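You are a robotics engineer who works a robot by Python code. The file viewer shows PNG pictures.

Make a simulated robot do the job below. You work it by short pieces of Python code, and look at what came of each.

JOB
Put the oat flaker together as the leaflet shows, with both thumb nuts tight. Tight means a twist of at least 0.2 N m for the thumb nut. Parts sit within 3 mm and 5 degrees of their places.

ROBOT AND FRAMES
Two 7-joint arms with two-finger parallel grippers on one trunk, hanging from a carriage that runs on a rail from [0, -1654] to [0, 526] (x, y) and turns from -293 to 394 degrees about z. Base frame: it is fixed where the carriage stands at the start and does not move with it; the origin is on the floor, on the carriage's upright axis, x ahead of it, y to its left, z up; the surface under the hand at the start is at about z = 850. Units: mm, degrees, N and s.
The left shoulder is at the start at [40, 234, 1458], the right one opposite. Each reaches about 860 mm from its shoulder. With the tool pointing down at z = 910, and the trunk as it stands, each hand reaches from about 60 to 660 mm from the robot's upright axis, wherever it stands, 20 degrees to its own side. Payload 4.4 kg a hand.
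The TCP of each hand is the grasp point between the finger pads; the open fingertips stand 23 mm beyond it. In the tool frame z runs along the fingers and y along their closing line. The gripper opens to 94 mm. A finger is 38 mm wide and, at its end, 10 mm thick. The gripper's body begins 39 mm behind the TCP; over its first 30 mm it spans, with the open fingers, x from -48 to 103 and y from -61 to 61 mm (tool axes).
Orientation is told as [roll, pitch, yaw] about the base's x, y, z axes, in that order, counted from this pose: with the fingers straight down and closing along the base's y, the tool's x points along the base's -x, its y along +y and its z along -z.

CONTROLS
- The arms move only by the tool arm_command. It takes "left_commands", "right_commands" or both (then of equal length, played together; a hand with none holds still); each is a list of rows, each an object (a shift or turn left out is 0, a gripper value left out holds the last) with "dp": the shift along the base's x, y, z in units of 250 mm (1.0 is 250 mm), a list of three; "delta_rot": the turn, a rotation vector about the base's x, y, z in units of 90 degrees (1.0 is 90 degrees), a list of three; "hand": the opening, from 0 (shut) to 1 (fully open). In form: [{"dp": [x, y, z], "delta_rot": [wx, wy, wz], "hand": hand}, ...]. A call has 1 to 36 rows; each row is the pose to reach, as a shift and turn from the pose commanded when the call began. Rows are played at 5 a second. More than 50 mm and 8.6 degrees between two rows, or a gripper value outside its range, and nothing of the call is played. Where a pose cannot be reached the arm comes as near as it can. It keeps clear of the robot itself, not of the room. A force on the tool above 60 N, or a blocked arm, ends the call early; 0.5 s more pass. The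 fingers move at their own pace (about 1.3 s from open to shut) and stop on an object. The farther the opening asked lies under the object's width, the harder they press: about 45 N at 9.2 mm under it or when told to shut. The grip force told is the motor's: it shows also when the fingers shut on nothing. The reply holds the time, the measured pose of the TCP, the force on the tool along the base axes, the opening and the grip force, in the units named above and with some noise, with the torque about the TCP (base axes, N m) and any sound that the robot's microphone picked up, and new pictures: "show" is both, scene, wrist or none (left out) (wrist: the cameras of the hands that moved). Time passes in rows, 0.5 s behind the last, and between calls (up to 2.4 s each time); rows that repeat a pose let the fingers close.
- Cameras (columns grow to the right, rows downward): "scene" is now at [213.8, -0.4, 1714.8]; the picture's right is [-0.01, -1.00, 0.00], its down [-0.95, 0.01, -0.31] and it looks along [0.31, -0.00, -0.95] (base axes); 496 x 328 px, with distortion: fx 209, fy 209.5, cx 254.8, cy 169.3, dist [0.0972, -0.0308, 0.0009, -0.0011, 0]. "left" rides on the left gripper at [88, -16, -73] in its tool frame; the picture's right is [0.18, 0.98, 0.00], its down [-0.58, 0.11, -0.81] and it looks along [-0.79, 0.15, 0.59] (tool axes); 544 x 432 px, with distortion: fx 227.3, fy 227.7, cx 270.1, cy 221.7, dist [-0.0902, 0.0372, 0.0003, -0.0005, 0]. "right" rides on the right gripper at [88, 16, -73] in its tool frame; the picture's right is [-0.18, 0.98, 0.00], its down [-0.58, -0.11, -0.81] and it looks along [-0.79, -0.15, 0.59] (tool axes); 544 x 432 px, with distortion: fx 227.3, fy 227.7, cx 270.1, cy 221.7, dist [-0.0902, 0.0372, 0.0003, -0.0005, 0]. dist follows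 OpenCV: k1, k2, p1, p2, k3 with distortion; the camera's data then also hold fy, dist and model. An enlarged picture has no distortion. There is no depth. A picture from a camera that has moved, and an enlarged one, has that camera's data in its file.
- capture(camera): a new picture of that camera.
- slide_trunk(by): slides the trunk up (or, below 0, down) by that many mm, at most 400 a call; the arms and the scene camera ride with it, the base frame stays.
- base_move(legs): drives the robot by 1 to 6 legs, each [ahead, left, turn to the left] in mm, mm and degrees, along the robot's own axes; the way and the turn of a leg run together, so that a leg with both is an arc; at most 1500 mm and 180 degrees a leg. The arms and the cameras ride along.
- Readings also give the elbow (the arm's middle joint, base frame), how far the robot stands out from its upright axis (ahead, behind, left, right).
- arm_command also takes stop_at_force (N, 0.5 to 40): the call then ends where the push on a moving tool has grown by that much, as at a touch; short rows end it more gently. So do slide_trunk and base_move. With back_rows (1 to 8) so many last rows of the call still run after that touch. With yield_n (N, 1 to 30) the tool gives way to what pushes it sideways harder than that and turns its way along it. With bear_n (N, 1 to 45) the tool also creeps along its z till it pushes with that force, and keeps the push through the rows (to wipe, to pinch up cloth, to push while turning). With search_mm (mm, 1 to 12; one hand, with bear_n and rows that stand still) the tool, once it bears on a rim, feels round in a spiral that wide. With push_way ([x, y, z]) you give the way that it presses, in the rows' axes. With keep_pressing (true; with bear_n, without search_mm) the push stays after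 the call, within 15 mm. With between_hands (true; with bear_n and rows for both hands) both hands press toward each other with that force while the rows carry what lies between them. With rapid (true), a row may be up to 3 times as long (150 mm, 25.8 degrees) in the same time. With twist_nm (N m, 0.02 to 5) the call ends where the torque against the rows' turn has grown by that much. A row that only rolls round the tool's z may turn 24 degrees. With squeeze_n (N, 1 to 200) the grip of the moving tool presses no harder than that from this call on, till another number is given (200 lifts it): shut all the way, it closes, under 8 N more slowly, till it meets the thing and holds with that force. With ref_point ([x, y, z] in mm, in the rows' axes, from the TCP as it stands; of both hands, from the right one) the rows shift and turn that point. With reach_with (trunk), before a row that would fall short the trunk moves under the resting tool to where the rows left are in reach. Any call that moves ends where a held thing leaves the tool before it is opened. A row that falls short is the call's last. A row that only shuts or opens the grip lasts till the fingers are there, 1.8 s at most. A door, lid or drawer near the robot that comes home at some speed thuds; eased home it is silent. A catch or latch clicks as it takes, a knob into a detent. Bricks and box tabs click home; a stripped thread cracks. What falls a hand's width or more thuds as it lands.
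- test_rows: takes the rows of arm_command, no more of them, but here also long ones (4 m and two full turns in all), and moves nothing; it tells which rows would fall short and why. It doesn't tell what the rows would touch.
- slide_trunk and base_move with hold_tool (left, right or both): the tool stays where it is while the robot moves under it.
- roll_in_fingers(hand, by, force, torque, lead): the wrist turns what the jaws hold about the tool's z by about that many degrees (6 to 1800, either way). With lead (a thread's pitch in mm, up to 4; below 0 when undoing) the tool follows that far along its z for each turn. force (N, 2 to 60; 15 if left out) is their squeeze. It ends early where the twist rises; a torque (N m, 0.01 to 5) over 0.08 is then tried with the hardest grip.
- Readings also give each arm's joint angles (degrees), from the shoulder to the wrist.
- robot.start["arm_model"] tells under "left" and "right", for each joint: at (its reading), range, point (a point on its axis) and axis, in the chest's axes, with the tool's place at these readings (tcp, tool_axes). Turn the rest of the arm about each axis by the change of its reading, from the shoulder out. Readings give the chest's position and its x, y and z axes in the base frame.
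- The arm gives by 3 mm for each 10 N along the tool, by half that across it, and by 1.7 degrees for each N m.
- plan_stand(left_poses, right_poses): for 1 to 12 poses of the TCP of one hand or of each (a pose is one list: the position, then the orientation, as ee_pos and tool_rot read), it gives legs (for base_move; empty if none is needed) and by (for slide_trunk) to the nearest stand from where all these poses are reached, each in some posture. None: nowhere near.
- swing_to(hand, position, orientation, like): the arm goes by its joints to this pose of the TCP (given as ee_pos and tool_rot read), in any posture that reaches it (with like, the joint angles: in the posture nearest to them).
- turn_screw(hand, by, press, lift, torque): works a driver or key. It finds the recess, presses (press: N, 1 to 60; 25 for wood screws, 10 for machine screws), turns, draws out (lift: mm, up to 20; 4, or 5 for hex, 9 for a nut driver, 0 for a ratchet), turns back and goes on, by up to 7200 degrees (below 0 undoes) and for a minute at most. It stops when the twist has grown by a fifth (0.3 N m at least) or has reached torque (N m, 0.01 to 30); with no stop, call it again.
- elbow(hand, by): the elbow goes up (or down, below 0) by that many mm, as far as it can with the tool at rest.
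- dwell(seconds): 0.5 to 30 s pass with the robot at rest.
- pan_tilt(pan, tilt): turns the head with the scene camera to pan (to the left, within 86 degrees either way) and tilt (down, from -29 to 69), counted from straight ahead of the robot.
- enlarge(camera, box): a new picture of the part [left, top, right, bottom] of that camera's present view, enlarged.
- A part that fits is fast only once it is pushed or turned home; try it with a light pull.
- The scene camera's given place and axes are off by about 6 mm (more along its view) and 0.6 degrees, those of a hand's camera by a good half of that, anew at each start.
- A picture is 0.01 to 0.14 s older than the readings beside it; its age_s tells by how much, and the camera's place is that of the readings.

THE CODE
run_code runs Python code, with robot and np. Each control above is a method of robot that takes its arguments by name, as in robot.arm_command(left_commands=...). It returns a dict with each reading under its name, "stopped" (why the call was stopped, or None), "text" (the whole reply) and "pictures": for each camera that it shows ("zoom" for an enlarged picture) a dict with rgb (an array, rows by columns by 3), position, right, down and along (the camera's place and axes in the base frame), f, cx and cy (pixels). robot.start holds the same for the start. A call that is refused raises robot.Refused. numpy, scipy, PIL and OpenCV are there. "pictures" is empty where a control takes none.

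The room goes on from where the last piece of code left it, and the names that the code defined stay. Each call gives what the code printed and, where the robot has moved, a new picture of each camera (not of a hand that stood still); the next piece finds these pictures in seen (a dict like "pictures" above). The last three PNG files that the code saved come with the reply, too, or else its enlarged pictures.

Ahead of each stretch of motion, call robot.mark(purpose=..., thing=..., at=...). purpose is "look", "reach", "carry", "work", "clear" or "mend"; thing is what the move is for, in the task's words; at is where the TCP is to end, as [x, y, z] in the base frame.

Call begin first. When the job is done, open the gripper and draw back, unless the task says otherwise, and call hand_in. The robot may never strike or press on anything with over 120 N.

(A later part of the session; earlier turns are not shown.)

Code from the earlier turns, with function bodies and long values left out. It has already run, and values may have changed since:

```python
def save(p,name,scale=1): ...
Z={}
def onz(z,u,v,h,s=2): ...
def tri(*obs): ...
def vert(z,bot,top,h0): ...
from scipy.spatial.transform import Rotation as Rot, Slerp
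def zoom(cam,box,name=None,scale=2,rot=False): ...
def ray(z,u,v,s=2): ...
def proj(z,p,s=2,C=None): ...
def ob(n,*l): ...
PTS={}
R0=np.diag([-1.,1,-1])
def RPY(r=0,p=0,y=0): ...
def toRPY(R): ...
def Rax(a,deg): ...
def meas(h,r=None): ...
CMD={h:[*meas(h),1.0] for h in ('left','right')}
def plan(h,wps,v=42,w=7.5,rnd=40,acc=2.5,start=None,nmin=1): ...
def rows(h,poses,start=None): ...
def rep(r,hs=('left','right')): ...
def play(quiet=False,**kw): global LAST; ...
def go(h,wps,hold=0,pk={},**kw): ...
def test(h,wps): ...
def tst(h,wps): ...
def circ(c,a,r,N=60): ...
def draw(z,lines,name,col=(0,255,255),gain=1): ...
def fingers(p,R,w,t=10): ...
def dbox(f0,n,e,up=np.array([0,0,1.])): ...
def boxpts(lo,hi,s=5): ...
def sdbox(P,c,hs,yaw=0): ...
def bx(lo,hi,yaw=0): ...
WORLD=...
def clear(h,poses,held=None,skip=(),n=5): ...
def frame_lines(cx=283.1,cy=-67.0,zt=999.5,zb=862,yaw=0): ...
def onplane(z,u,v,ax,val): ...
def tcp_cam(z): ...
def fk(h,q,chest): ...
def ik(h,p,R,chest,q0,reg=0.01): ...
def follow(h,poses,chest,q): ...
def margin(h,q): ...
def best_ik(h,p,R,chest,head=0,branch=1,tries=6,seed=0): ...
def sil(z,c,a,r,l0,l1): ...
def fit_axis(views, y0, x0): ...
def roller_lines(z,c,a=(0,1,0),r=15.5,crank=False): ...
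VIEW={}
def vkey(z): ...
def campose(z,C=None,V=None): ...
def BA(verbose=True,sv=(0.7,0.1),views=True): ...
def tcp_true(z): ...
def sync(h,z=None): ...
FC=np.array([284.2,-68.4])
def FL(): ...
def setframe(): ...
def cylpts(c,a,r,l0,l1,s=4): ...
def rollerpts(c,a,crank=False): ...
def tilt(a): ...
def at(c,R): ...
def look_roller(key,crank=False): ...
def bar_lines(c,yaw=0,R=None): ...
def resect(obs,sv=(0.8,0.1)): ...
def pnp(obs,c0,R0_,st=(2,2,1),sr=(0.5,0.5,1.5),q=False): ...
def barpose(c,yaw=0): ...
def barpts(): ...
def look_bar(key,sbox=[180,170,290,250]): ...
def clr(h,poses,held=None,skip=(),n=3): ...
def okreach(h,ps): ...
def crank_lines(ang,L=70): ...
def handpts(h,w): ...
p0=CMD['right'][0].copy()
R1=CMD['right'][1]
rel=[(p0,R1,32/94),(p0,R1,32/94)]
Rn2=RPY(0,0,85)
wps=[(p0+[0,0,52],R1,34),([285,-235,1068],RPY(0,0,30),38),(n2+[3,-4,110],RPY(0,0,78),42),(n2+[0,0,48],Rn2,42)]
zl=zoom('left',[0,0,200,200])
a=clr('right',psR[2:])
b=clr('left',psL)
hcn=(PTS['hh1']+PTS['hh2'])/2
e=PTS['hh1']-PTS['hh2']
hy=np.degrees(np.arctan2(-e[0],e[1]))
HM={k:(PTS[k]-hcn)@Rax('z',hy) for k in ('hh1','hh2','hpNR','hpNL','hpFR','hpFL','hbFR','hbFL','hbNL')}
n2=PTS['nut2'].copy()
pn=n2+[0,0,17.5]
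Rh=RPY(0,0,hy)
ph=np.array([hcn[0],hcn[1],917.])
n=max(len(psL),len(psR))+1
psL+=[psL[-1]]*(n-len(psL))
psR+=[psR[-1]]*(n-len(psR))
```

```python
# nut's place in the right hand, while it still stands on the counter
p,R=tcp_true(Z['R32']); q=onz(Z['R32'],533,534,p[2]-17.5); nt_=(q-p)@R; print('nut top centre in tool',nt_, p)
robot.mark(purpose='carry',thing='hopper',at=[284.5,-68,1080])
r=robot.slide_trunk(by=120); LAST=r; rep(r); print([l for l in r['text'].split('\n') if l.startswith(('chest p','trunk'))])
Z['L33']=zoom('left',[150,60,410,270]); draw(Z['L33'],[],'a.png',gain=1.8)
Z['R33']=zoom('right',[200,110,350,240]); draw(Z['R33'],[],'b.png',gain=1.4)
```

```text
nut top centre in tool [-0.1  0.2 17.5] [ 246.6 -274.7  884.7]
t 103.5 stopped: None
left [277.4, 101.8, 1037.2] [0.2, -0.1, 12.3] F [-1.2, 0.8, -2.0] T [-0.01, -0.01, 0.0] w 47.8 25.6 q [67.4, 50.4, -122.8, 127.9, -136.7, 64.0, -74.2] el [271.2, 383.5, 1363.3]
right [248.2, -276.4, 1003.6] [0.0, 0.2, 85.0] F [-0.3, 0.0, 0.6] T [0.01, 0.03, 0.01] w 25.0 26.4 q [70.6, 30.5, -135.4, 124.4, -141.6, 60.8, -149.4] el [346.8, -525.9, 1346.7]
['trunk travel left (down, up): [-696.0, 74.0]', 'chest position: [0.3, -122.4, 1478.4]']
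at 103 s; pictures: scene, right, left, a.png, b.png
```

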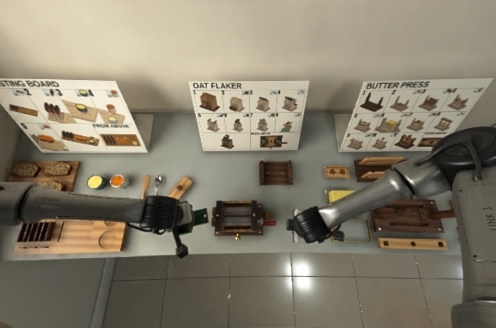

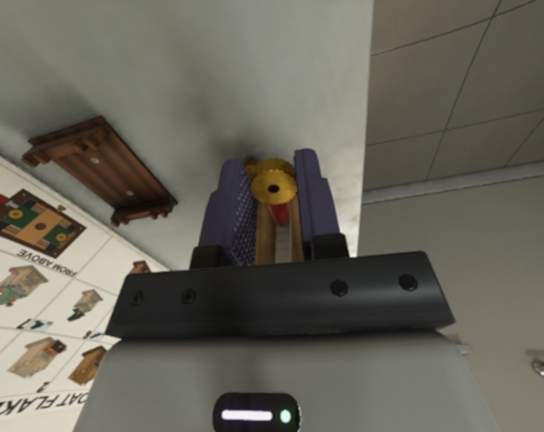

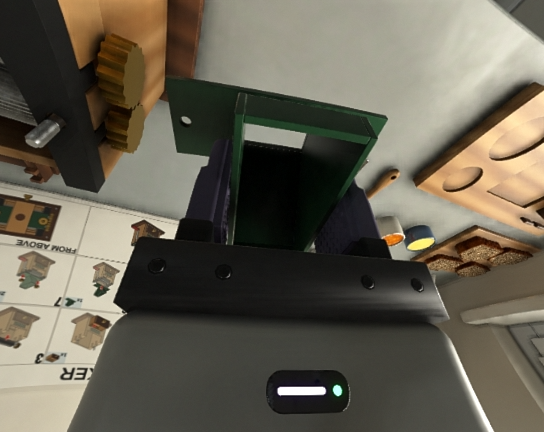

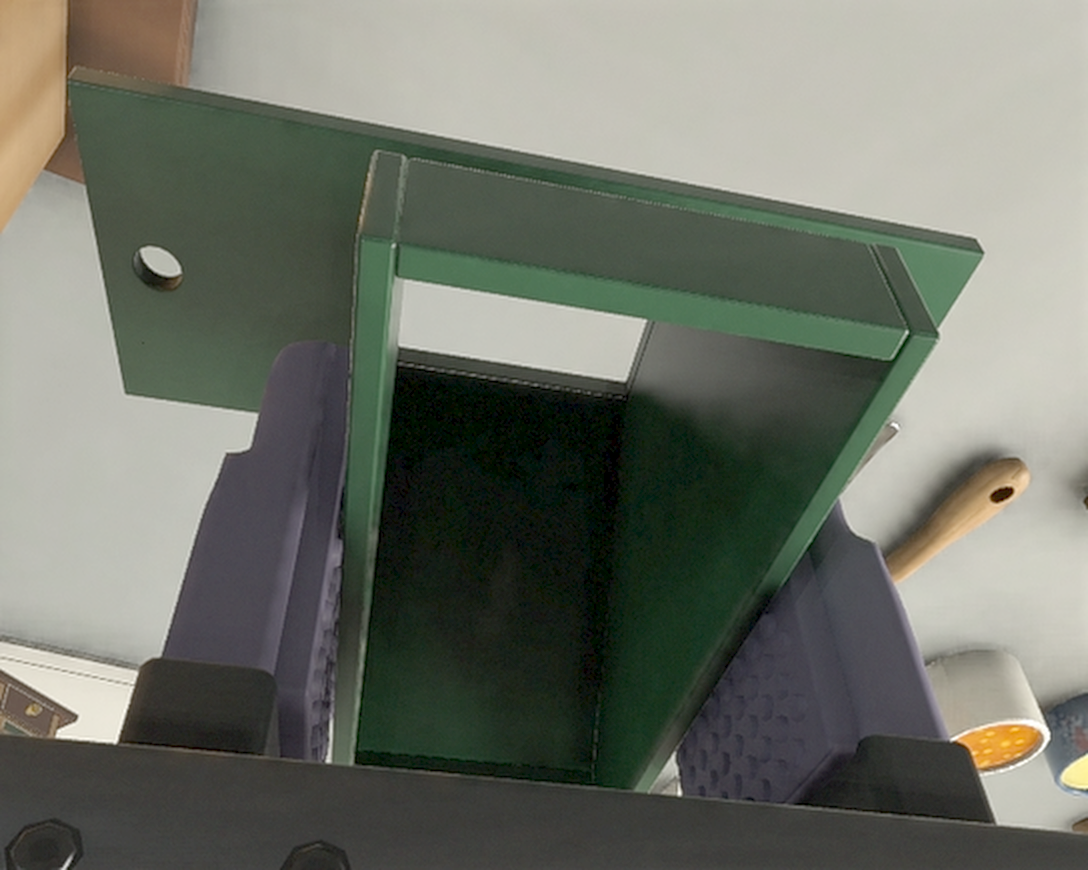

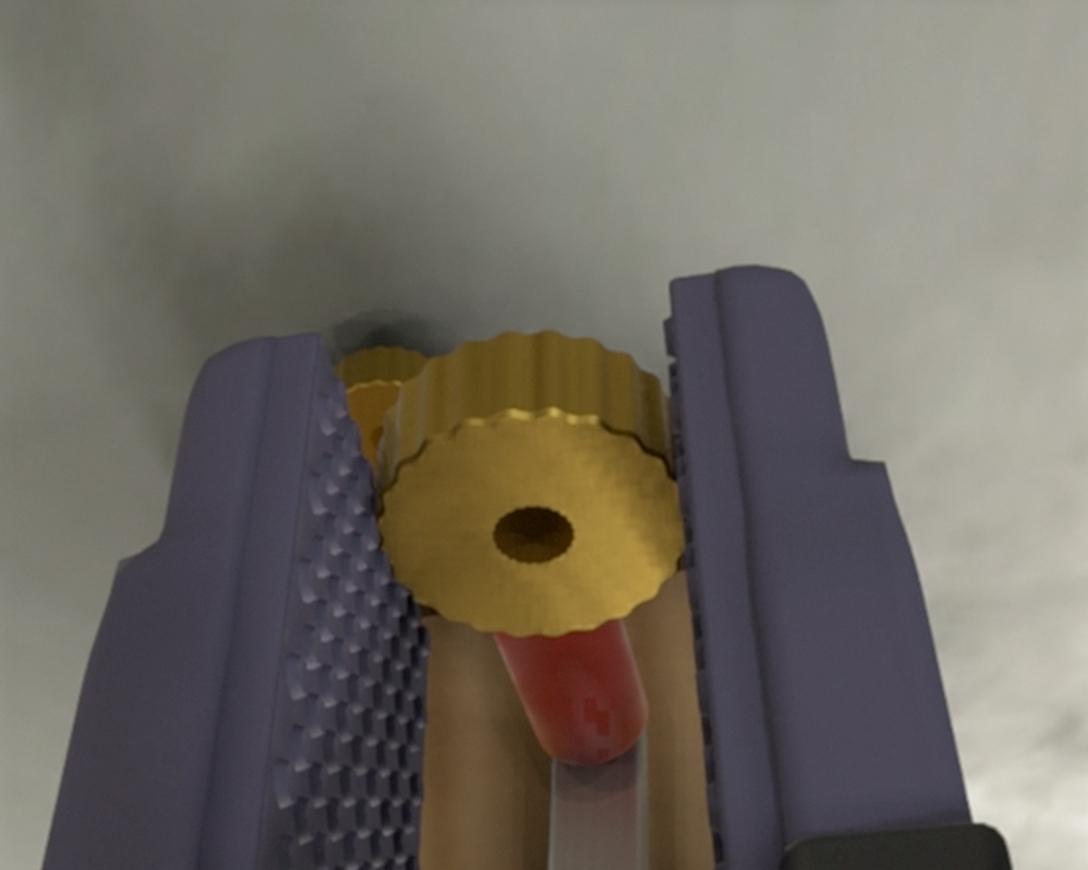

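```python
p,R=tcp_true(Z['L33'])
cH,RH=pnp([('L33',(0,-60,0),158,268),('L33',(-25.7,-68.6,0),68,83),('L33',(25.7,-68.6,0),125,394),('L33',(-25.7,68.6,0),984,254),('L33',(-49.8,-23.6,70.5),358,237),('L33',(-49.8,23.6,70.5),938,338)],p+[-1,0,-63.5],Rax('z',hy),st=(2,1,1.5),sr=(0.3,0.3,0.5))
ht=(cH-p)@R; hR=R.T@RH; print('hopper in tool',ht,np.degrees(Rot.from_matrix(R0@hR).as_rotvec()))
sync('left',Z['L33']); sync('right',Z['R33'])
def hop_lines(c,R=np.eye(3)):
    L=[[(-25.7,-68.6,z),(25.7,-68.6,z),(25.7,68.6,z),(-25.7,68.6,z),(-25.7,-68.6,z)] for z in (0,)]
    L+=[[(-49.8,-23.6,70.5),(49.8,-23.6,70.5),(49.8,23.6,70.5),(-49.8,23.6,70.5),(-49.8,-23.6,70.5)],circ([0,60,0],[0,0,1],3.75),circ([0,-60,0],[0,0,1],3.75)]
    return [np.array(l,float)@R.T+c for l in L]
HPt=np.vstack([boxpts([-25.7,-68.6,-4.7],[25.7,68.6,0],4),boxpts([-49.8,-23.6,45],[49.8,23.6,70.5],6)])@hR.T+ht
def hoppose(c,yaw=0):
    R=Rax('z',yaw)@hR.T; return np.array(c,float)-R@ht,R
FC[:]=[284.6,-68.1]; setframe(); WORLD.pop('hopper')
pH,RHo=hoppose([FC[0],FC[1],1042])
wps=[(CMD['left'][0]+[2,0,84],RPY(0,0,10)),(pH+[0,8,17],RHo),(pH,RHo)]
ps=plan('left',wps,v=26,rnd=22); print(len(ps))
if clr('left',ps,(HPt,48))>4 and okreach('left',ps):
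    r=play(left=ps+[ps[-1]]*2)
    Z['L34']=zoom('left',[140,20,420,240]); p,R=tcp_true(Z['L34']); print(p+R@ht,meas('left')[0]+meas('left')[1]@ht)
    BL=bar_lines([FC[0],FC[1]+60,1011.9])+bar_lines([FC[0],FC[1]-60,1011.9])
    draw(Z['L34'],hop_lines(p+R@ht,R@hR)+BL,'a.png',gain=1.8)
    Z['S34']=zoom('scene',[200,185,290,245]); draw(Z['S34'],hop_lines(p+R@ht,R@hR)+BL,'b.png',gain=1.4)
```

```text
pnp [1.06 0.14 0.66 0.16 0.18 0.05] res [-0.6  1.  -0.7 -1.1  0.7  0.4  0.7  0.3  1.   0.1 -1.  -0.5]
hopper in tool [-0.2 -0.1 62.8] [0.  0.1 0.1]
13
[(('held', 'studL'), (6.6, 12)), (('held', 'studR'), (6.6, 12)), (('held', 'gears'), (13.7, 0))]
every row is in reach
t 106.8 stopped: None
left [286.7, -68.0, 1104.8] [-0.3, 0.1, 0.0] F [-1.1, -0.3, -2.6] T [0.03, 0.0, 0.02] w 47.8 26.5 q [72.1, 23.3, -114.1, 127.0, -122.7, 76.5, -68.8] el [372.1, 236.6, 1356.0]
  > left_mean force: [-0.03, 0.11, -1.73]
  > right_mean force: [0.33, 0.12, -0.48]
  > left joints allow a turn about the tool's z of: [130.0, -270.0]
[ 285.2  -67.8 1041.6] [ 286.7  -68.4 1042. ]
at 107 s; pictures: scene, left, a.png, b.png
```

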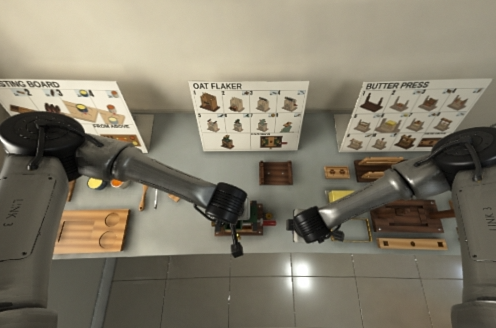

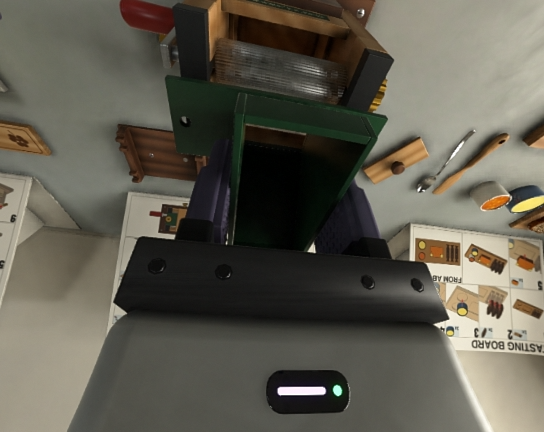

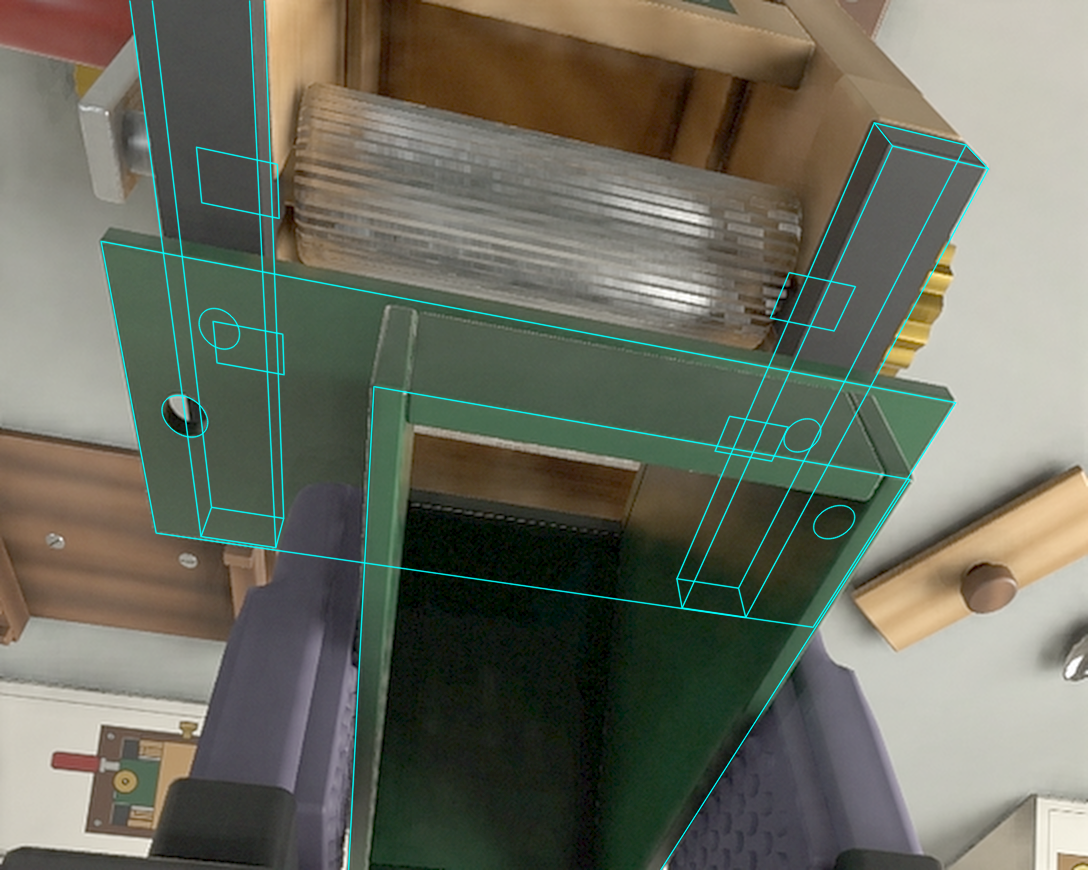

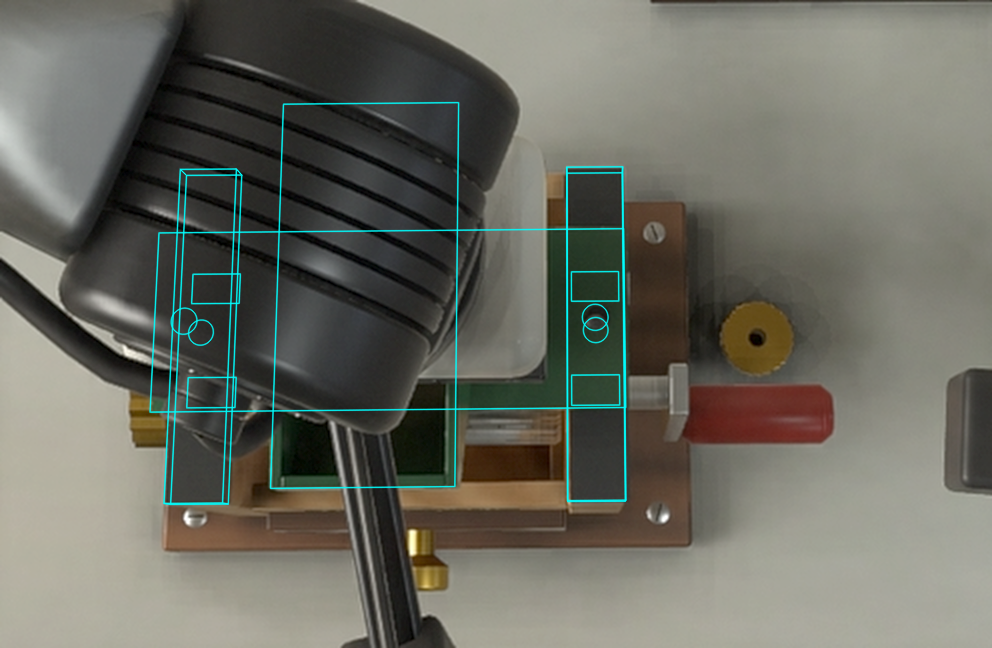

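```python
z=zoom('scene',[243,205,263,219]); draw(z,hop_lines(p+R@ht,R@hR)+[circ([FC[0],FC[1]-60,1030],[0,0,1],3)],'c.png',gain=1.6)
print(np.degrees(Rot.from_matrix(R@hR).as_rotvec()))
pm,Rm=meas('left'); CMD['left'][0]=0.8*p+0.2*pm; CMD['left'][1]=R
pA,_=hoppose([FC[0],FC[1],1038.5]); pB,_=hoppose([FC[0],FC[1],1013.5])
r=go('left',[(pA,RHo),(pB,RHo)],pk=dict(v=3,acc=1,rnd=1),stop_at_force=4)
Z['L35']=zoom('left',[140,20,420,240]); p,R=tcp_true(Z['L35']); print(p+R@ht,meas('left')[0]+meas('left')[1]@ht)
draw(Z['L35'],[],'a.png',gain=1.8)
Z['S35']=zoom('scene',[200,185,290,245]); draw(Z['S35'],[],'b.png',gain=1.4)
```

```text
[-0.2  0.3  0.1]
t 109.5 stopped: stopped in row 11 (left hand): the force on the tool changed by as much as was asked; the commanded pose now lies on the row's line, as far along as the tool got
left [284.1, -68.9, 1080.9] [-0.3, -0.4, 0.0] F [0.0, -1.0, -1.6] T [0.0, -0.01, -0.03] w 47.8 26.1 q [69.7, 22.8, -115.8, 124.4, -126.1, 75.1, -69.1] el [367.7, 229.6, 1343.4]
  > left joints allow a turn about the tool's z of: [130.0, -290.0]
  > stopped in row 11 (left hand): the force on the tool changed by as much as was asked; the commanded pose now lies on the row's line, as far along as the tool got
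[ 284.   -69.8 1018. ] [ 284.7  -69.3 1018.1]
at 110 s; pictures: scene, left, c.png, a.png, b.png
```

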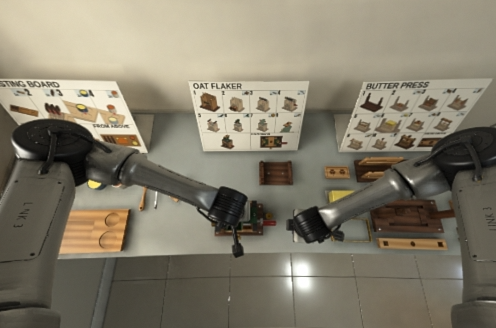

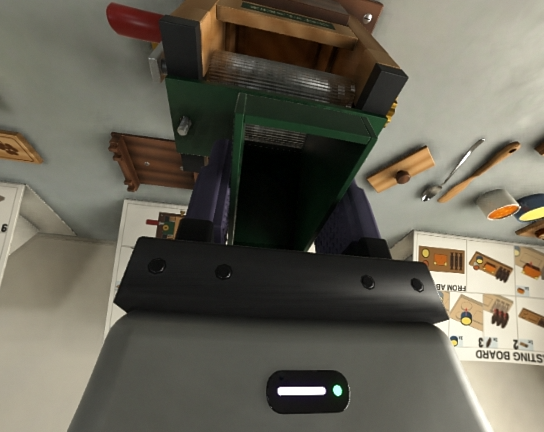

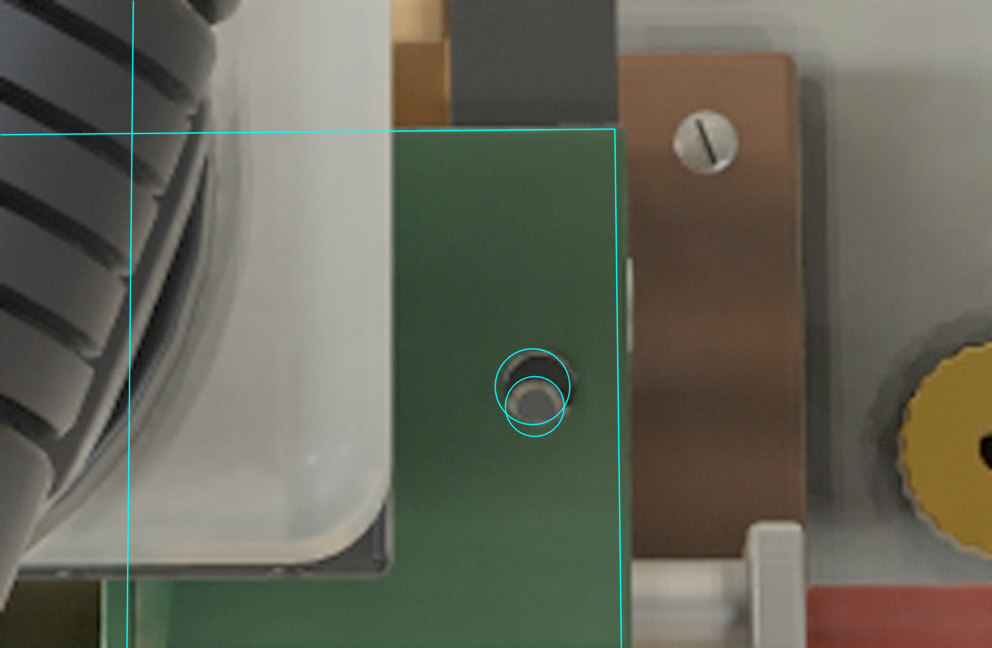

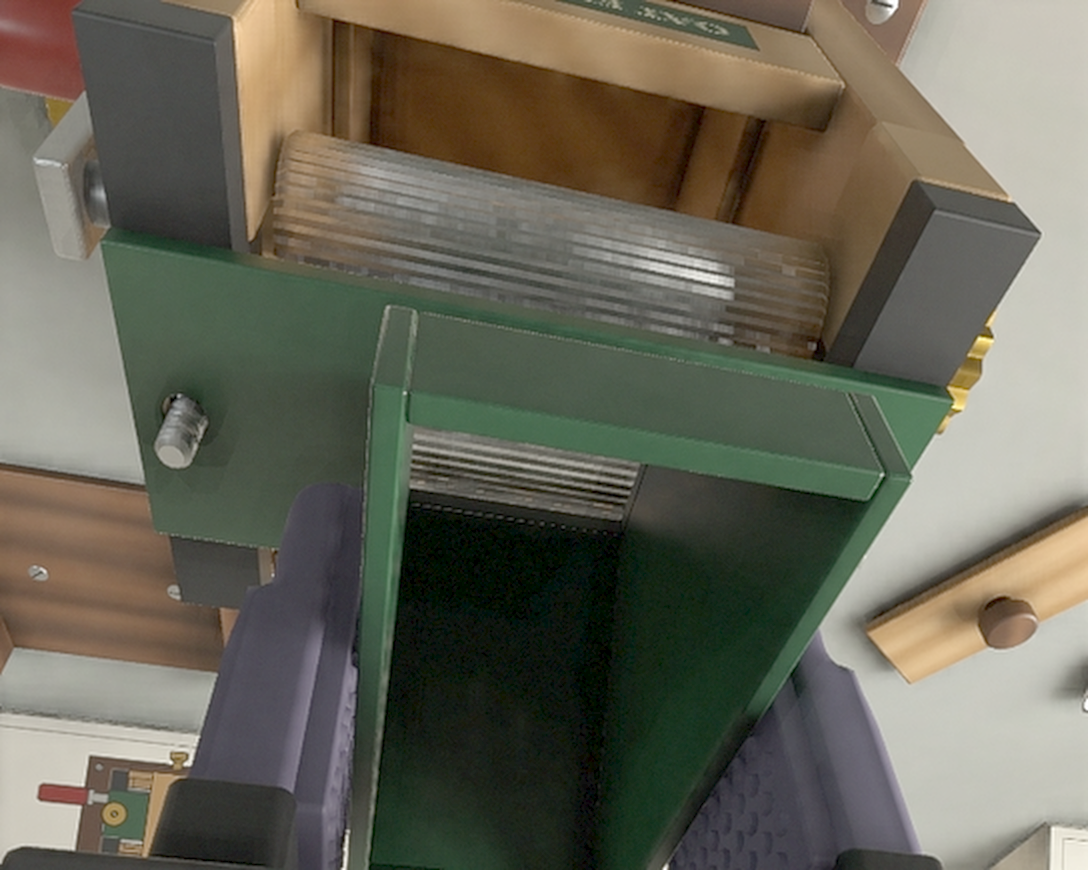

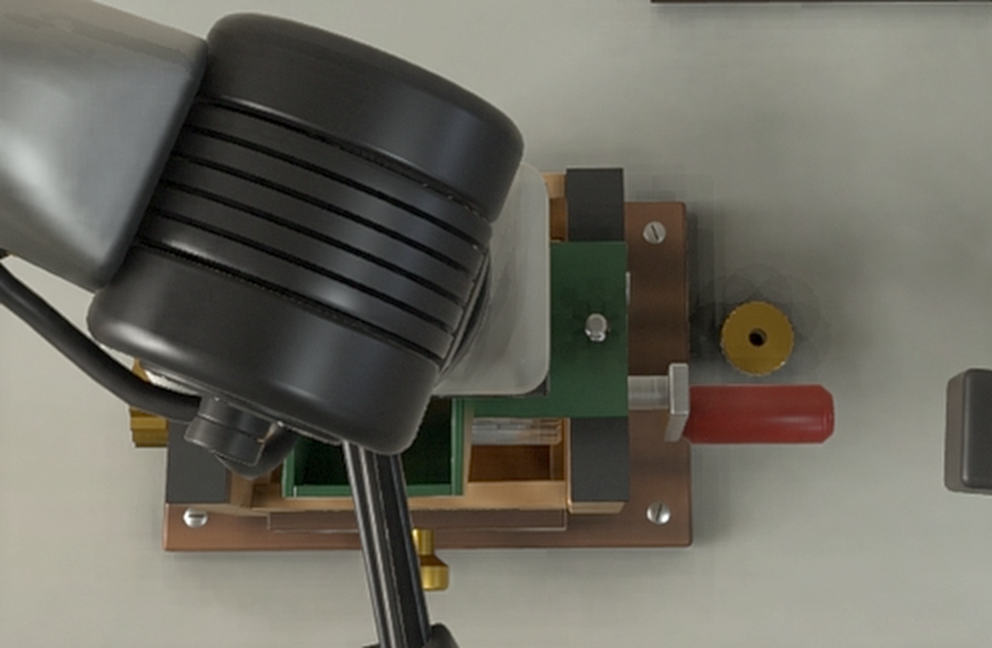

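```python
WORLD['plate']=bx([FC[0]-25.7,FC[1]-68.6,1012],[FC[0]+25.7,FC[1]+68.6,1016.6]); WORLD['funnel']=bx([FC[0]-49.8,FC[1]-23.8,1016],[FC[0]+49.8,FC[1]+23.8,1087.2])
WORLD['lid']=bx([410.8-50,176-24.5,849],[410.8+50,176+24.5,878],-36)
p0=CMD['left'][0].copy(); R1=CMD['left'][1]; p1=p0+[0.2,0.6,-1.3]
rel=[(p1,R1,0.),(p1,R1,66/94),(p1,R1,66/94)]
lk=np.array([410.8,176.,878]); Rl=RPY(0,0,-36)
wps=[(p1+[0,0,58],R1,68),([350,70,1130],RPY(0,0,-15),60),(lk+[-5,-5,140],RPY(0,0,-33),48),(lk+[0,0,70],Rl,44)]
ps=plan('left',wps,v=36,rnd=22,start=list(rel[-1])); print(len(ps))
if clr('left',ps)>5 and okreach('left',rel+ps+[(lk+[0,0,12],Rl,.4)]):
    robot.mark(purpose='clear',thing='hopper',at=(lk+[0,0,70]).tolist())
    r=play(left=rel+ps+[ps[-1]])
    Z['S36']=zoom('scene',[200,185,290,245]); draw(Z['S36'],hop_lines([FC[0],FC[1],1016.6]),'b.png',gain=1.4)
    Z['L36']=zoom('left',[150,20,410,230]); draw(Z['L36'],[PTS[k] for k in ('ldA','ldB','ldC','ldD','ldK')],'a.png',gain=1.1)
```

```text
15
[(('fingers', 'funnel'), (9.0, 0)), (('fingers', 'studL'), (35.5, 0)), (('fingers', 'studR'), (35.6, 0))]
every row is in reach
t 114.0 stopped: None
left [410.1, 176.0, 946.9] [0.1, 0.1, -36.0] F [0.1, 0.7, -0.4] T [0.0, 0.0, -0.01] w 44.5 0.1 q [69.9, 43.5, -128.2, 92.8, -115.9, 41.3, -149.4] el [305.6, 352.4, 1361.9]
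  > left joints allow a turn about the tool's z of: [30.0, -360.0]
at 114 s; pictures: scene, left, b.png, a.png
```

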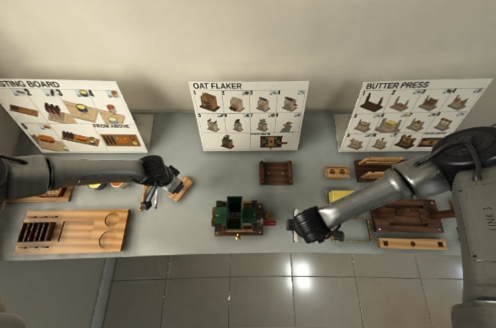

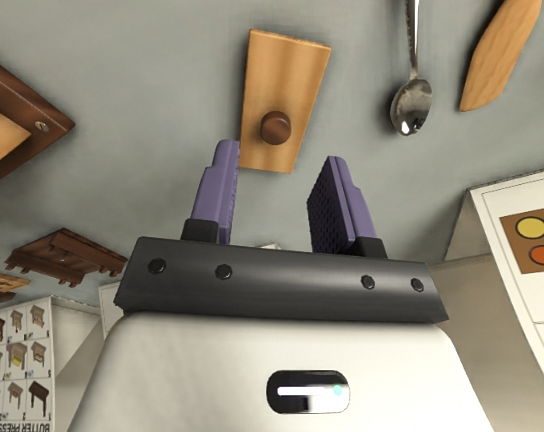

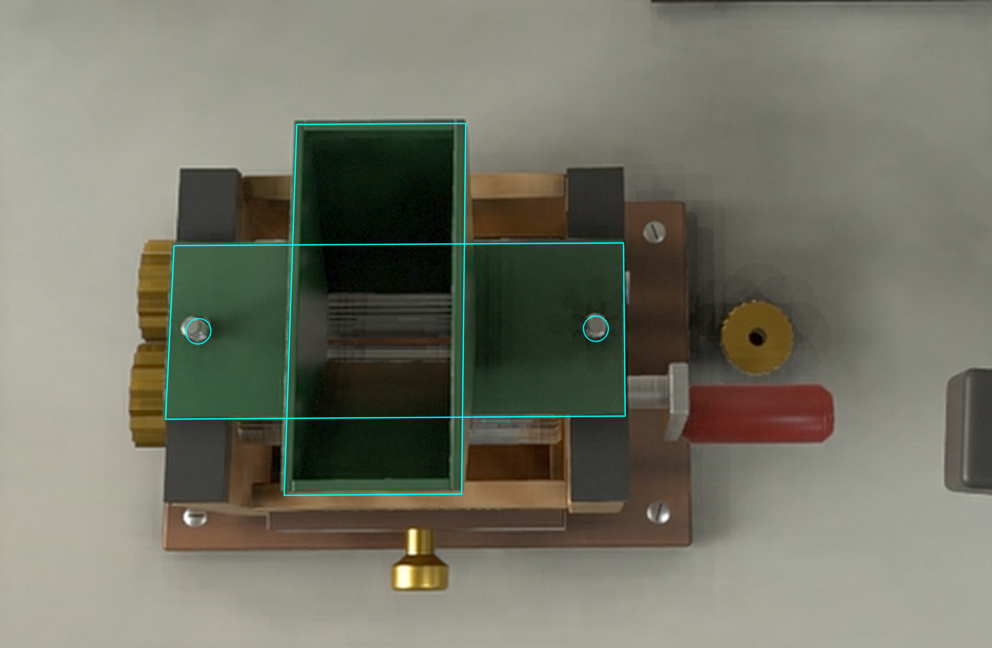

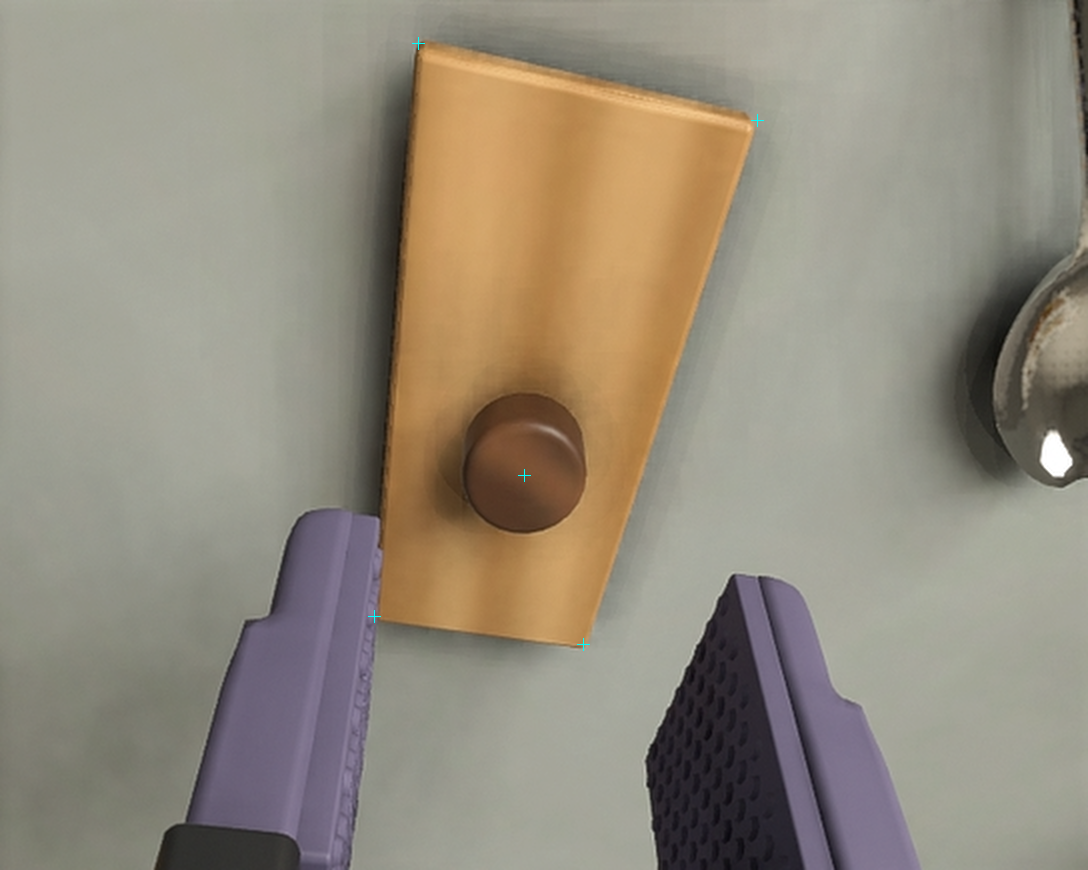

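```python
NP=np.vstack([cylpts(nt_,[0,0,1],13,0,10,3),cylpts(nt_,[0,0,1],7,10,16.5,3)])
sL=np.array([284.5,-8.1]); sR=np.array([284.5,-128.0])
Rn=RPY(0,0,50)
def nutpose(xy,ztop,R): return np.array([xy[0],xy[1],ztop])-R@nt_
pn=nutpose(sL,1031+15+16.5,Rn)
wps=[([258,-255,1140],RPY(0,0,80)),([284,-4,1146],RPY(0,0,53)),(pn,Rn)]
ps=plan('right',wps,v=34,rnd=28); print(len(ps))
chk=[(pn-[0,0,15],RPY(0,0,y),0) for y in (50,0,-60,-120,-180,-235)]
if clr('right',ps,(NP,25))>2 and okreach('right',ps+chk):
    robot.mark(purpose='carry',thing='first thumb nut',at=nutpose(sL,1047,Rn).tolist())
    r=play(right=ps+[ps[-1]]*2)
    Z['R37']=zoom('right',[190,70,360,230]); p,R=tcp_true(Z['R37']); print(p+R@nt_,meas('right')[0]+meas('right')[1]@nt_)
    def stud_lines(s): return [circ([s[0],s[1],1030.5],[0,0,1],2.4),circ([s[0],s[1],1016.6],[0,0,1],3),[[s[0],s[1],1016.6],[s[0],s[1],1030.5]]]
    draw(Z['R37'],stud_lines(sL)+[circ(p+R@nt_,[0,0,1],13)]+hop_lines([FC[0],FC[1],1016.6]),'a.png',gain=1.6)
    Z['R37w']=zoom('right',[60,0,460,280]); draw(Z['R37w'],hop_lines([FC[0],FC[1],1016.6])+BL,'b.png',gain=1.6)
```

```text
16
[(('fingers', 'funnel'), (5.1, 15)), (('held', 'studL'), (15.6, 15)), (('held', 'funnel'), (22.8, 9))]
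right hand would fall short: row 20, 21, 22 (row 20: joint 2, 7 at its end (1 is at the shoulder); short by 2.0 mm and 120.0 degrees; another posture of the arm reaches the last pose; with reach_with the robot looks for a place from which the rows are in reach
at 114 s; pictures: scene
```

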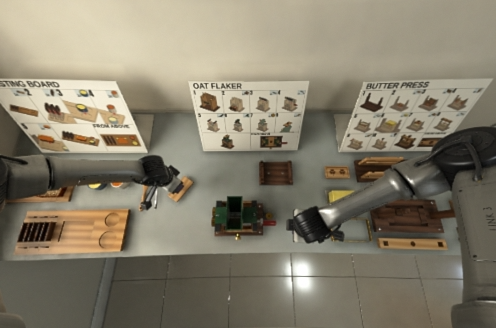

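```python
def rows(h,poses,start=None):
    p0,Ra,g=start or CMD[h]; out=[]; prev=np.zeros(3)
    for p,R,gg in poses:
        v=Rot.from_matrix(R@Ra.T).as_rotvec(); a=np.linalg.norm(v)
        if a>1e-6:
            c=[v/a*(a+2*np.pi*k) for k in (-1,0,1)]; v=min(c,key=lambda x:np.linalg.norm(x-prev))
        prev=v
        out.append({'dp':((p-p0)/250).tolist(),'delta_rot':(v/(np.pi/2)).tolist(),'hand':float(np.clip(gg,0,1))})
    return out
chk=[(pn-[0,0,15],RPY(0,0,y),0) for y in (50,0,-60,-120,-180,-220)]
if okreach('right',ps+chk):
    robot.mark(purpose='carry',thing='first thumb nut',at=nutpose(sL,1047,Rn).tolist())
    r=play(right=ps+[ps[-1]]*2)
    Z['R37']=zoom('right',[190,70,360,230]); p,R=tcp_true(Z['R37']); print(p+R@nt_,meas('right')[0]+meas('right')[1]@nt_)
    def stud_lines(s): return [circ([s[0],s[1],1030.5],[0,0,1],2.4),circ([s[0],s[1],1016.6],[0,0,1],3),[[s[0],s[1],1016.6],[s[0],s[1],1030.5]]]
    draw(Z['R37'],stud_lines(sL)+[circ(p+R@nt_,[0,0,1],13)]+hop_lines([FC[0],FC[1],1016.6]),'a.png',gain=1.6)
    Z['R37w']=zoom('right',[60,0,460,280]); draw(Z['R37w'],hop_lines([FC[0],FC[1],1016.6])+BL,'b.png',gain=1.6)
```

```text
every row is in reach
t 117.6 stopped: None
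right [285.5, -9.5, 1081.6] [-0.2, 0.0, 50.0] F [0.1, -0.2, -0.9] T [0.0, -0.01, -0.01] w 25.0 26.8 q [70.2, -3.8, -113.2, 103.0, -115.2, 74.8, -115.7] el [385.8, -303.6, 1342.5]
  > left_mean force: [0.08, -0.02, 0.03]
  > right_mean force: [0.0, -0.13, -0.95]
  > right joints allow a turn about the tool's z of: [330.0, -60.0]
[ 283.6   -7.6 1064.3] [ 285.5   -9.4 1064.1]
at 118 s; pictures: scene, right, a.png, b.png
```

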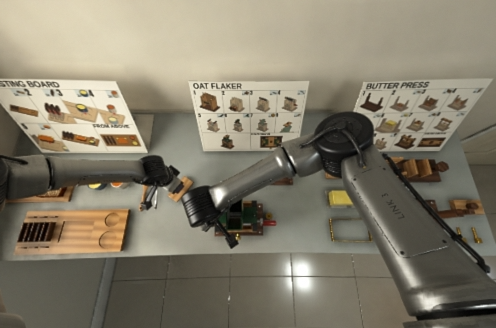

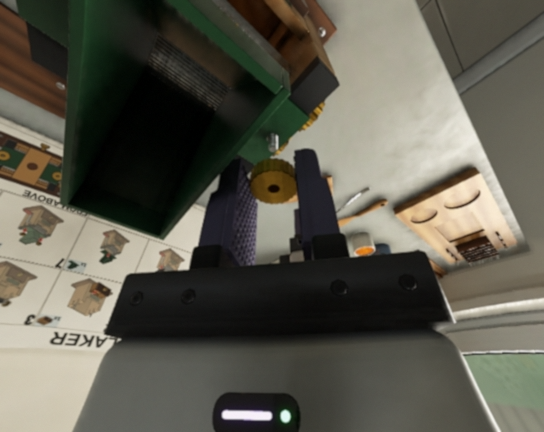

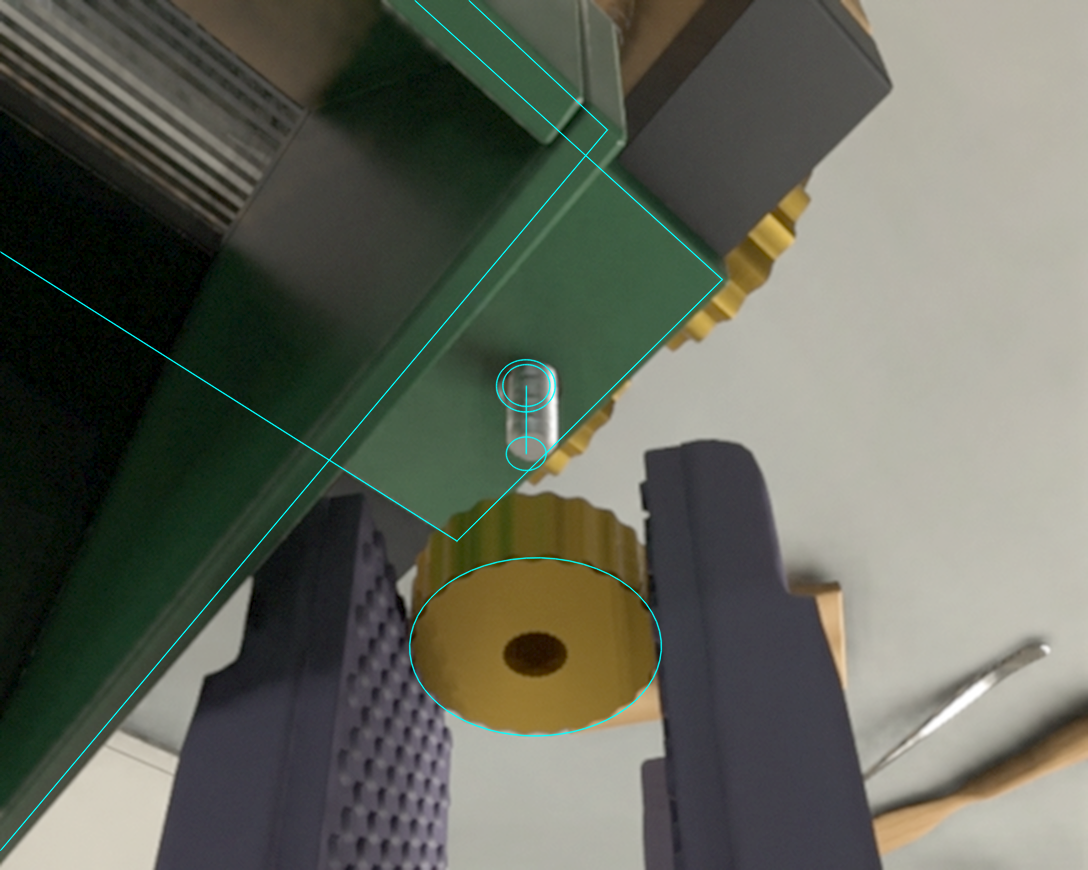

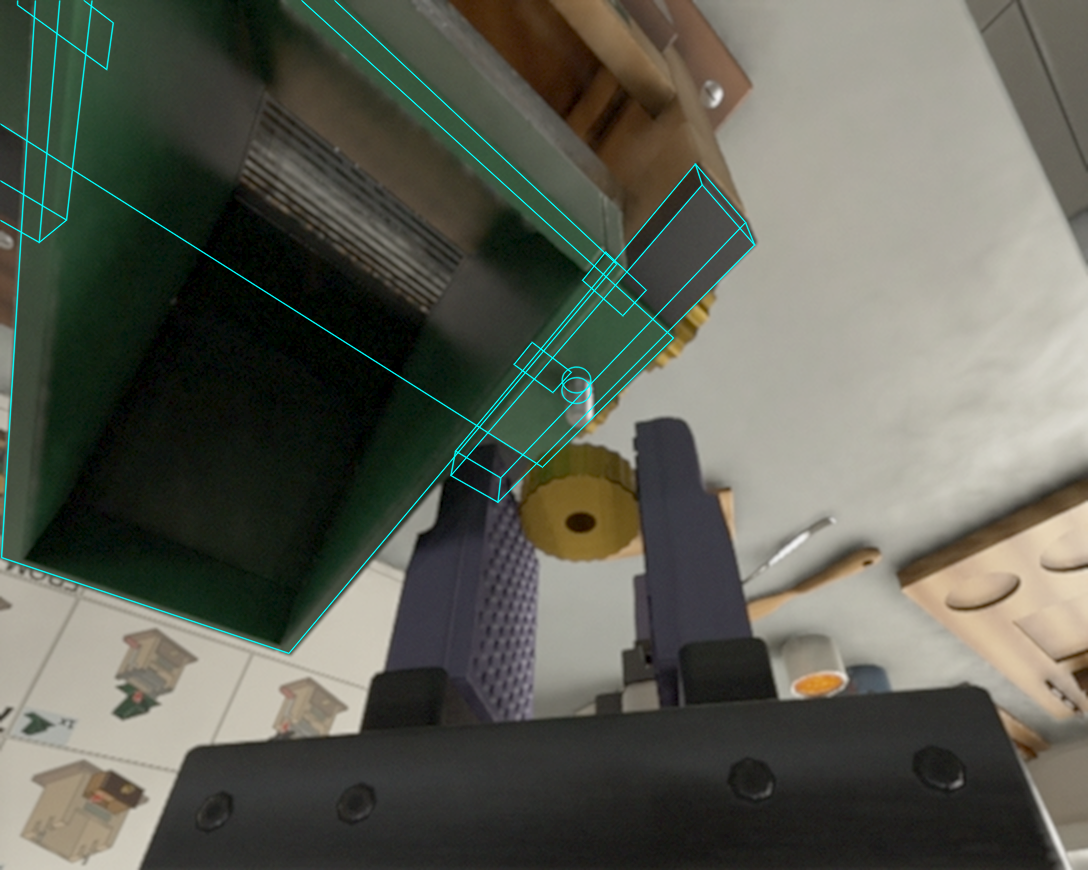

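```python
p,R=resect([('R37',(284.5,-8.1,1030.5),532,449),('R37',(284.5,-8.1,1016.6),532,388),('R37',(234.8,0.6,1011.9),891,85),('R37w','fs2',712,95),('R37',(234.8,-44.5,1087.1),626,146),('R37w',(334.4,-44.5,1087.1),291,655),('R37w',(334.4,-91.7,1087.1),2,558)])
print('nut',p+R@nt_, 'stud seen at',onz(Z['R37'],532,449,1030.5))
CMD['right'][0],CMD['right'][1]=p,R
r=go('right',[(nutpose(sL,1055,Rn),Rn),(nutpose(sL,1036,Rn),Rn)],pk=dict(v=3,acc=1,rnd=1),stop_at_force=3.5)
Z['R38']=zoom('right',[190,70,360,230]); p,R=tcp_true(Z['R38']); print(p+R@nt_,meas('right')[0]+meas('right')[1]@nt_)
draw(Z['R38'],[circ(p+R@nt_,[0,0,1],13)]+hop_lines([FC[0],FC[1],1016.6]),'a.png',gain=1.6)
```

```text
view [-0.67 -0.36  0.38 -0.06 -0.02 -0.01] res [-0.04  0.61 -0.06 -0.29  0.32  0.56 -0.34 -0.04 -0.27 -0.89 -0.01 -0.15
  0.16  0.05]
tcp [ 284.2   -8.2 1081.4] [-0.2 -0.3 50.1]
nut [ 284.2   -8.  1063.9] stud seen at [ 283.9   -8.5 1030.5]
t 120.4 stopped: stopped in row 11 (right hand): the force on the tool changed by as much as was asked; the commanded pose now lies on the row's line, as far along as the tool got
right [284.0, -9.1, 1055.6] [0.1, 0.3, 50.0] F [-0.1, 0.0, 1.5] T [0.02, -0.03, 0.03] w 25.0 26.3 q [68.0, -4.1, -115.0, 99.8, -116.6, 72.6, -117.1] el [376.7, -302.4, 1327.1]
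  > right joints allow a turn about the tool's z of: [330.0, -60.0]
  > stopped in row 11 (right hand): the force on the tool changed by as much as was asked; the commanded pose now lies on the row's line, as far along as the tool got
[ 285.2   -7.1 1037.9] [ 283.8   -9.  1038.1]
at 120 s; pictures: scene, right, a.png
```

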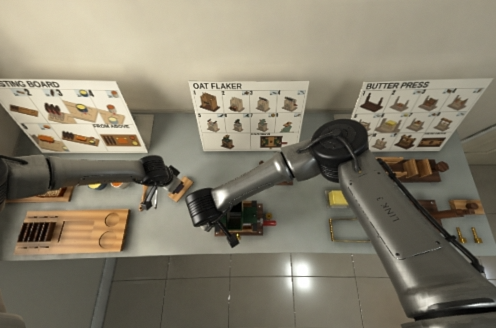

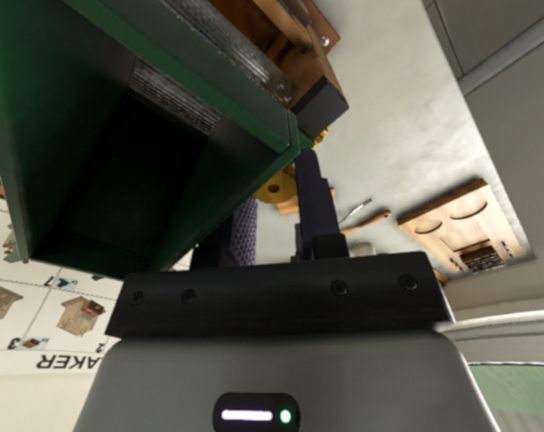

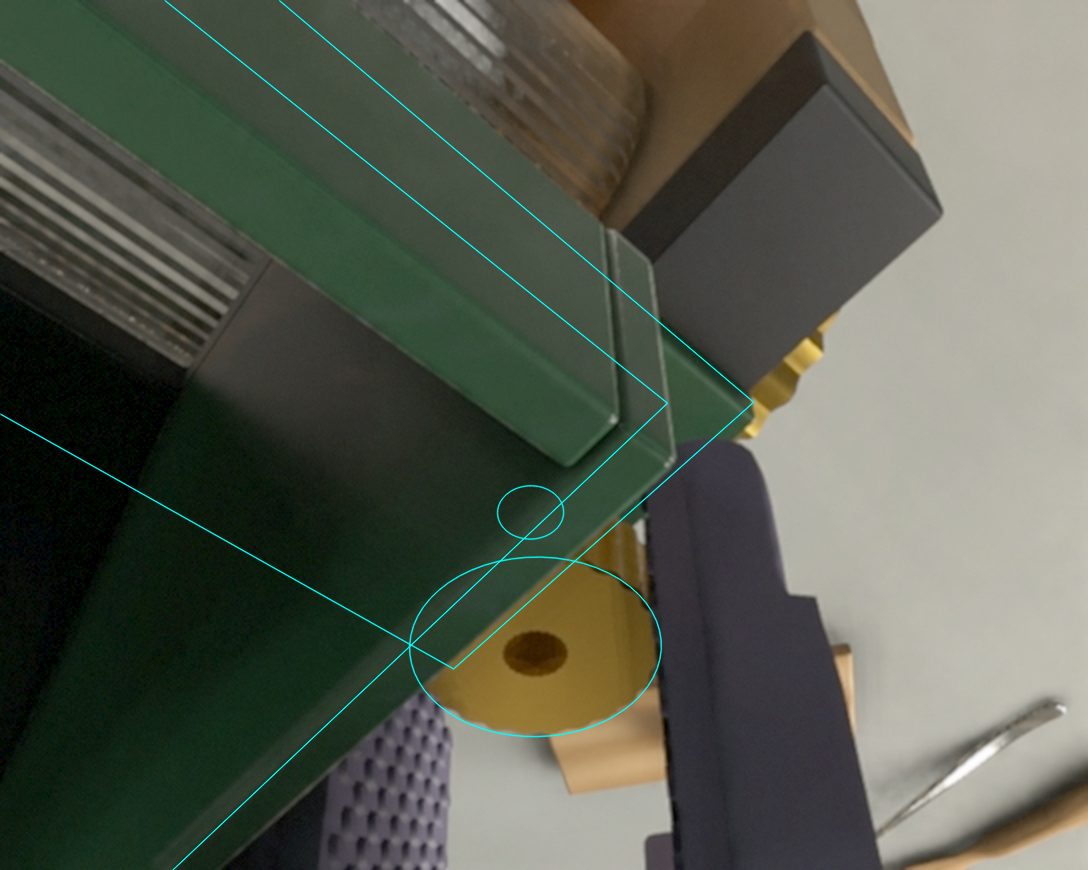

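```python
Z['R38w']=zoom('right',[0,0,380,300]); draw(Z['R38w'],[],'a.png',gain=1.8)
Z['S38']=zoom('scene',[195,180,275,240]); draw(Z['S38'],[],'b.png',gain=1.5)
Z['R38c']=zoom('right',[170,200,400,330]); draw(Z['R38c'],[],'c.png',gain=2.2)
```

```text
at 120 s; pictures: a.png, b.png, c.png
```

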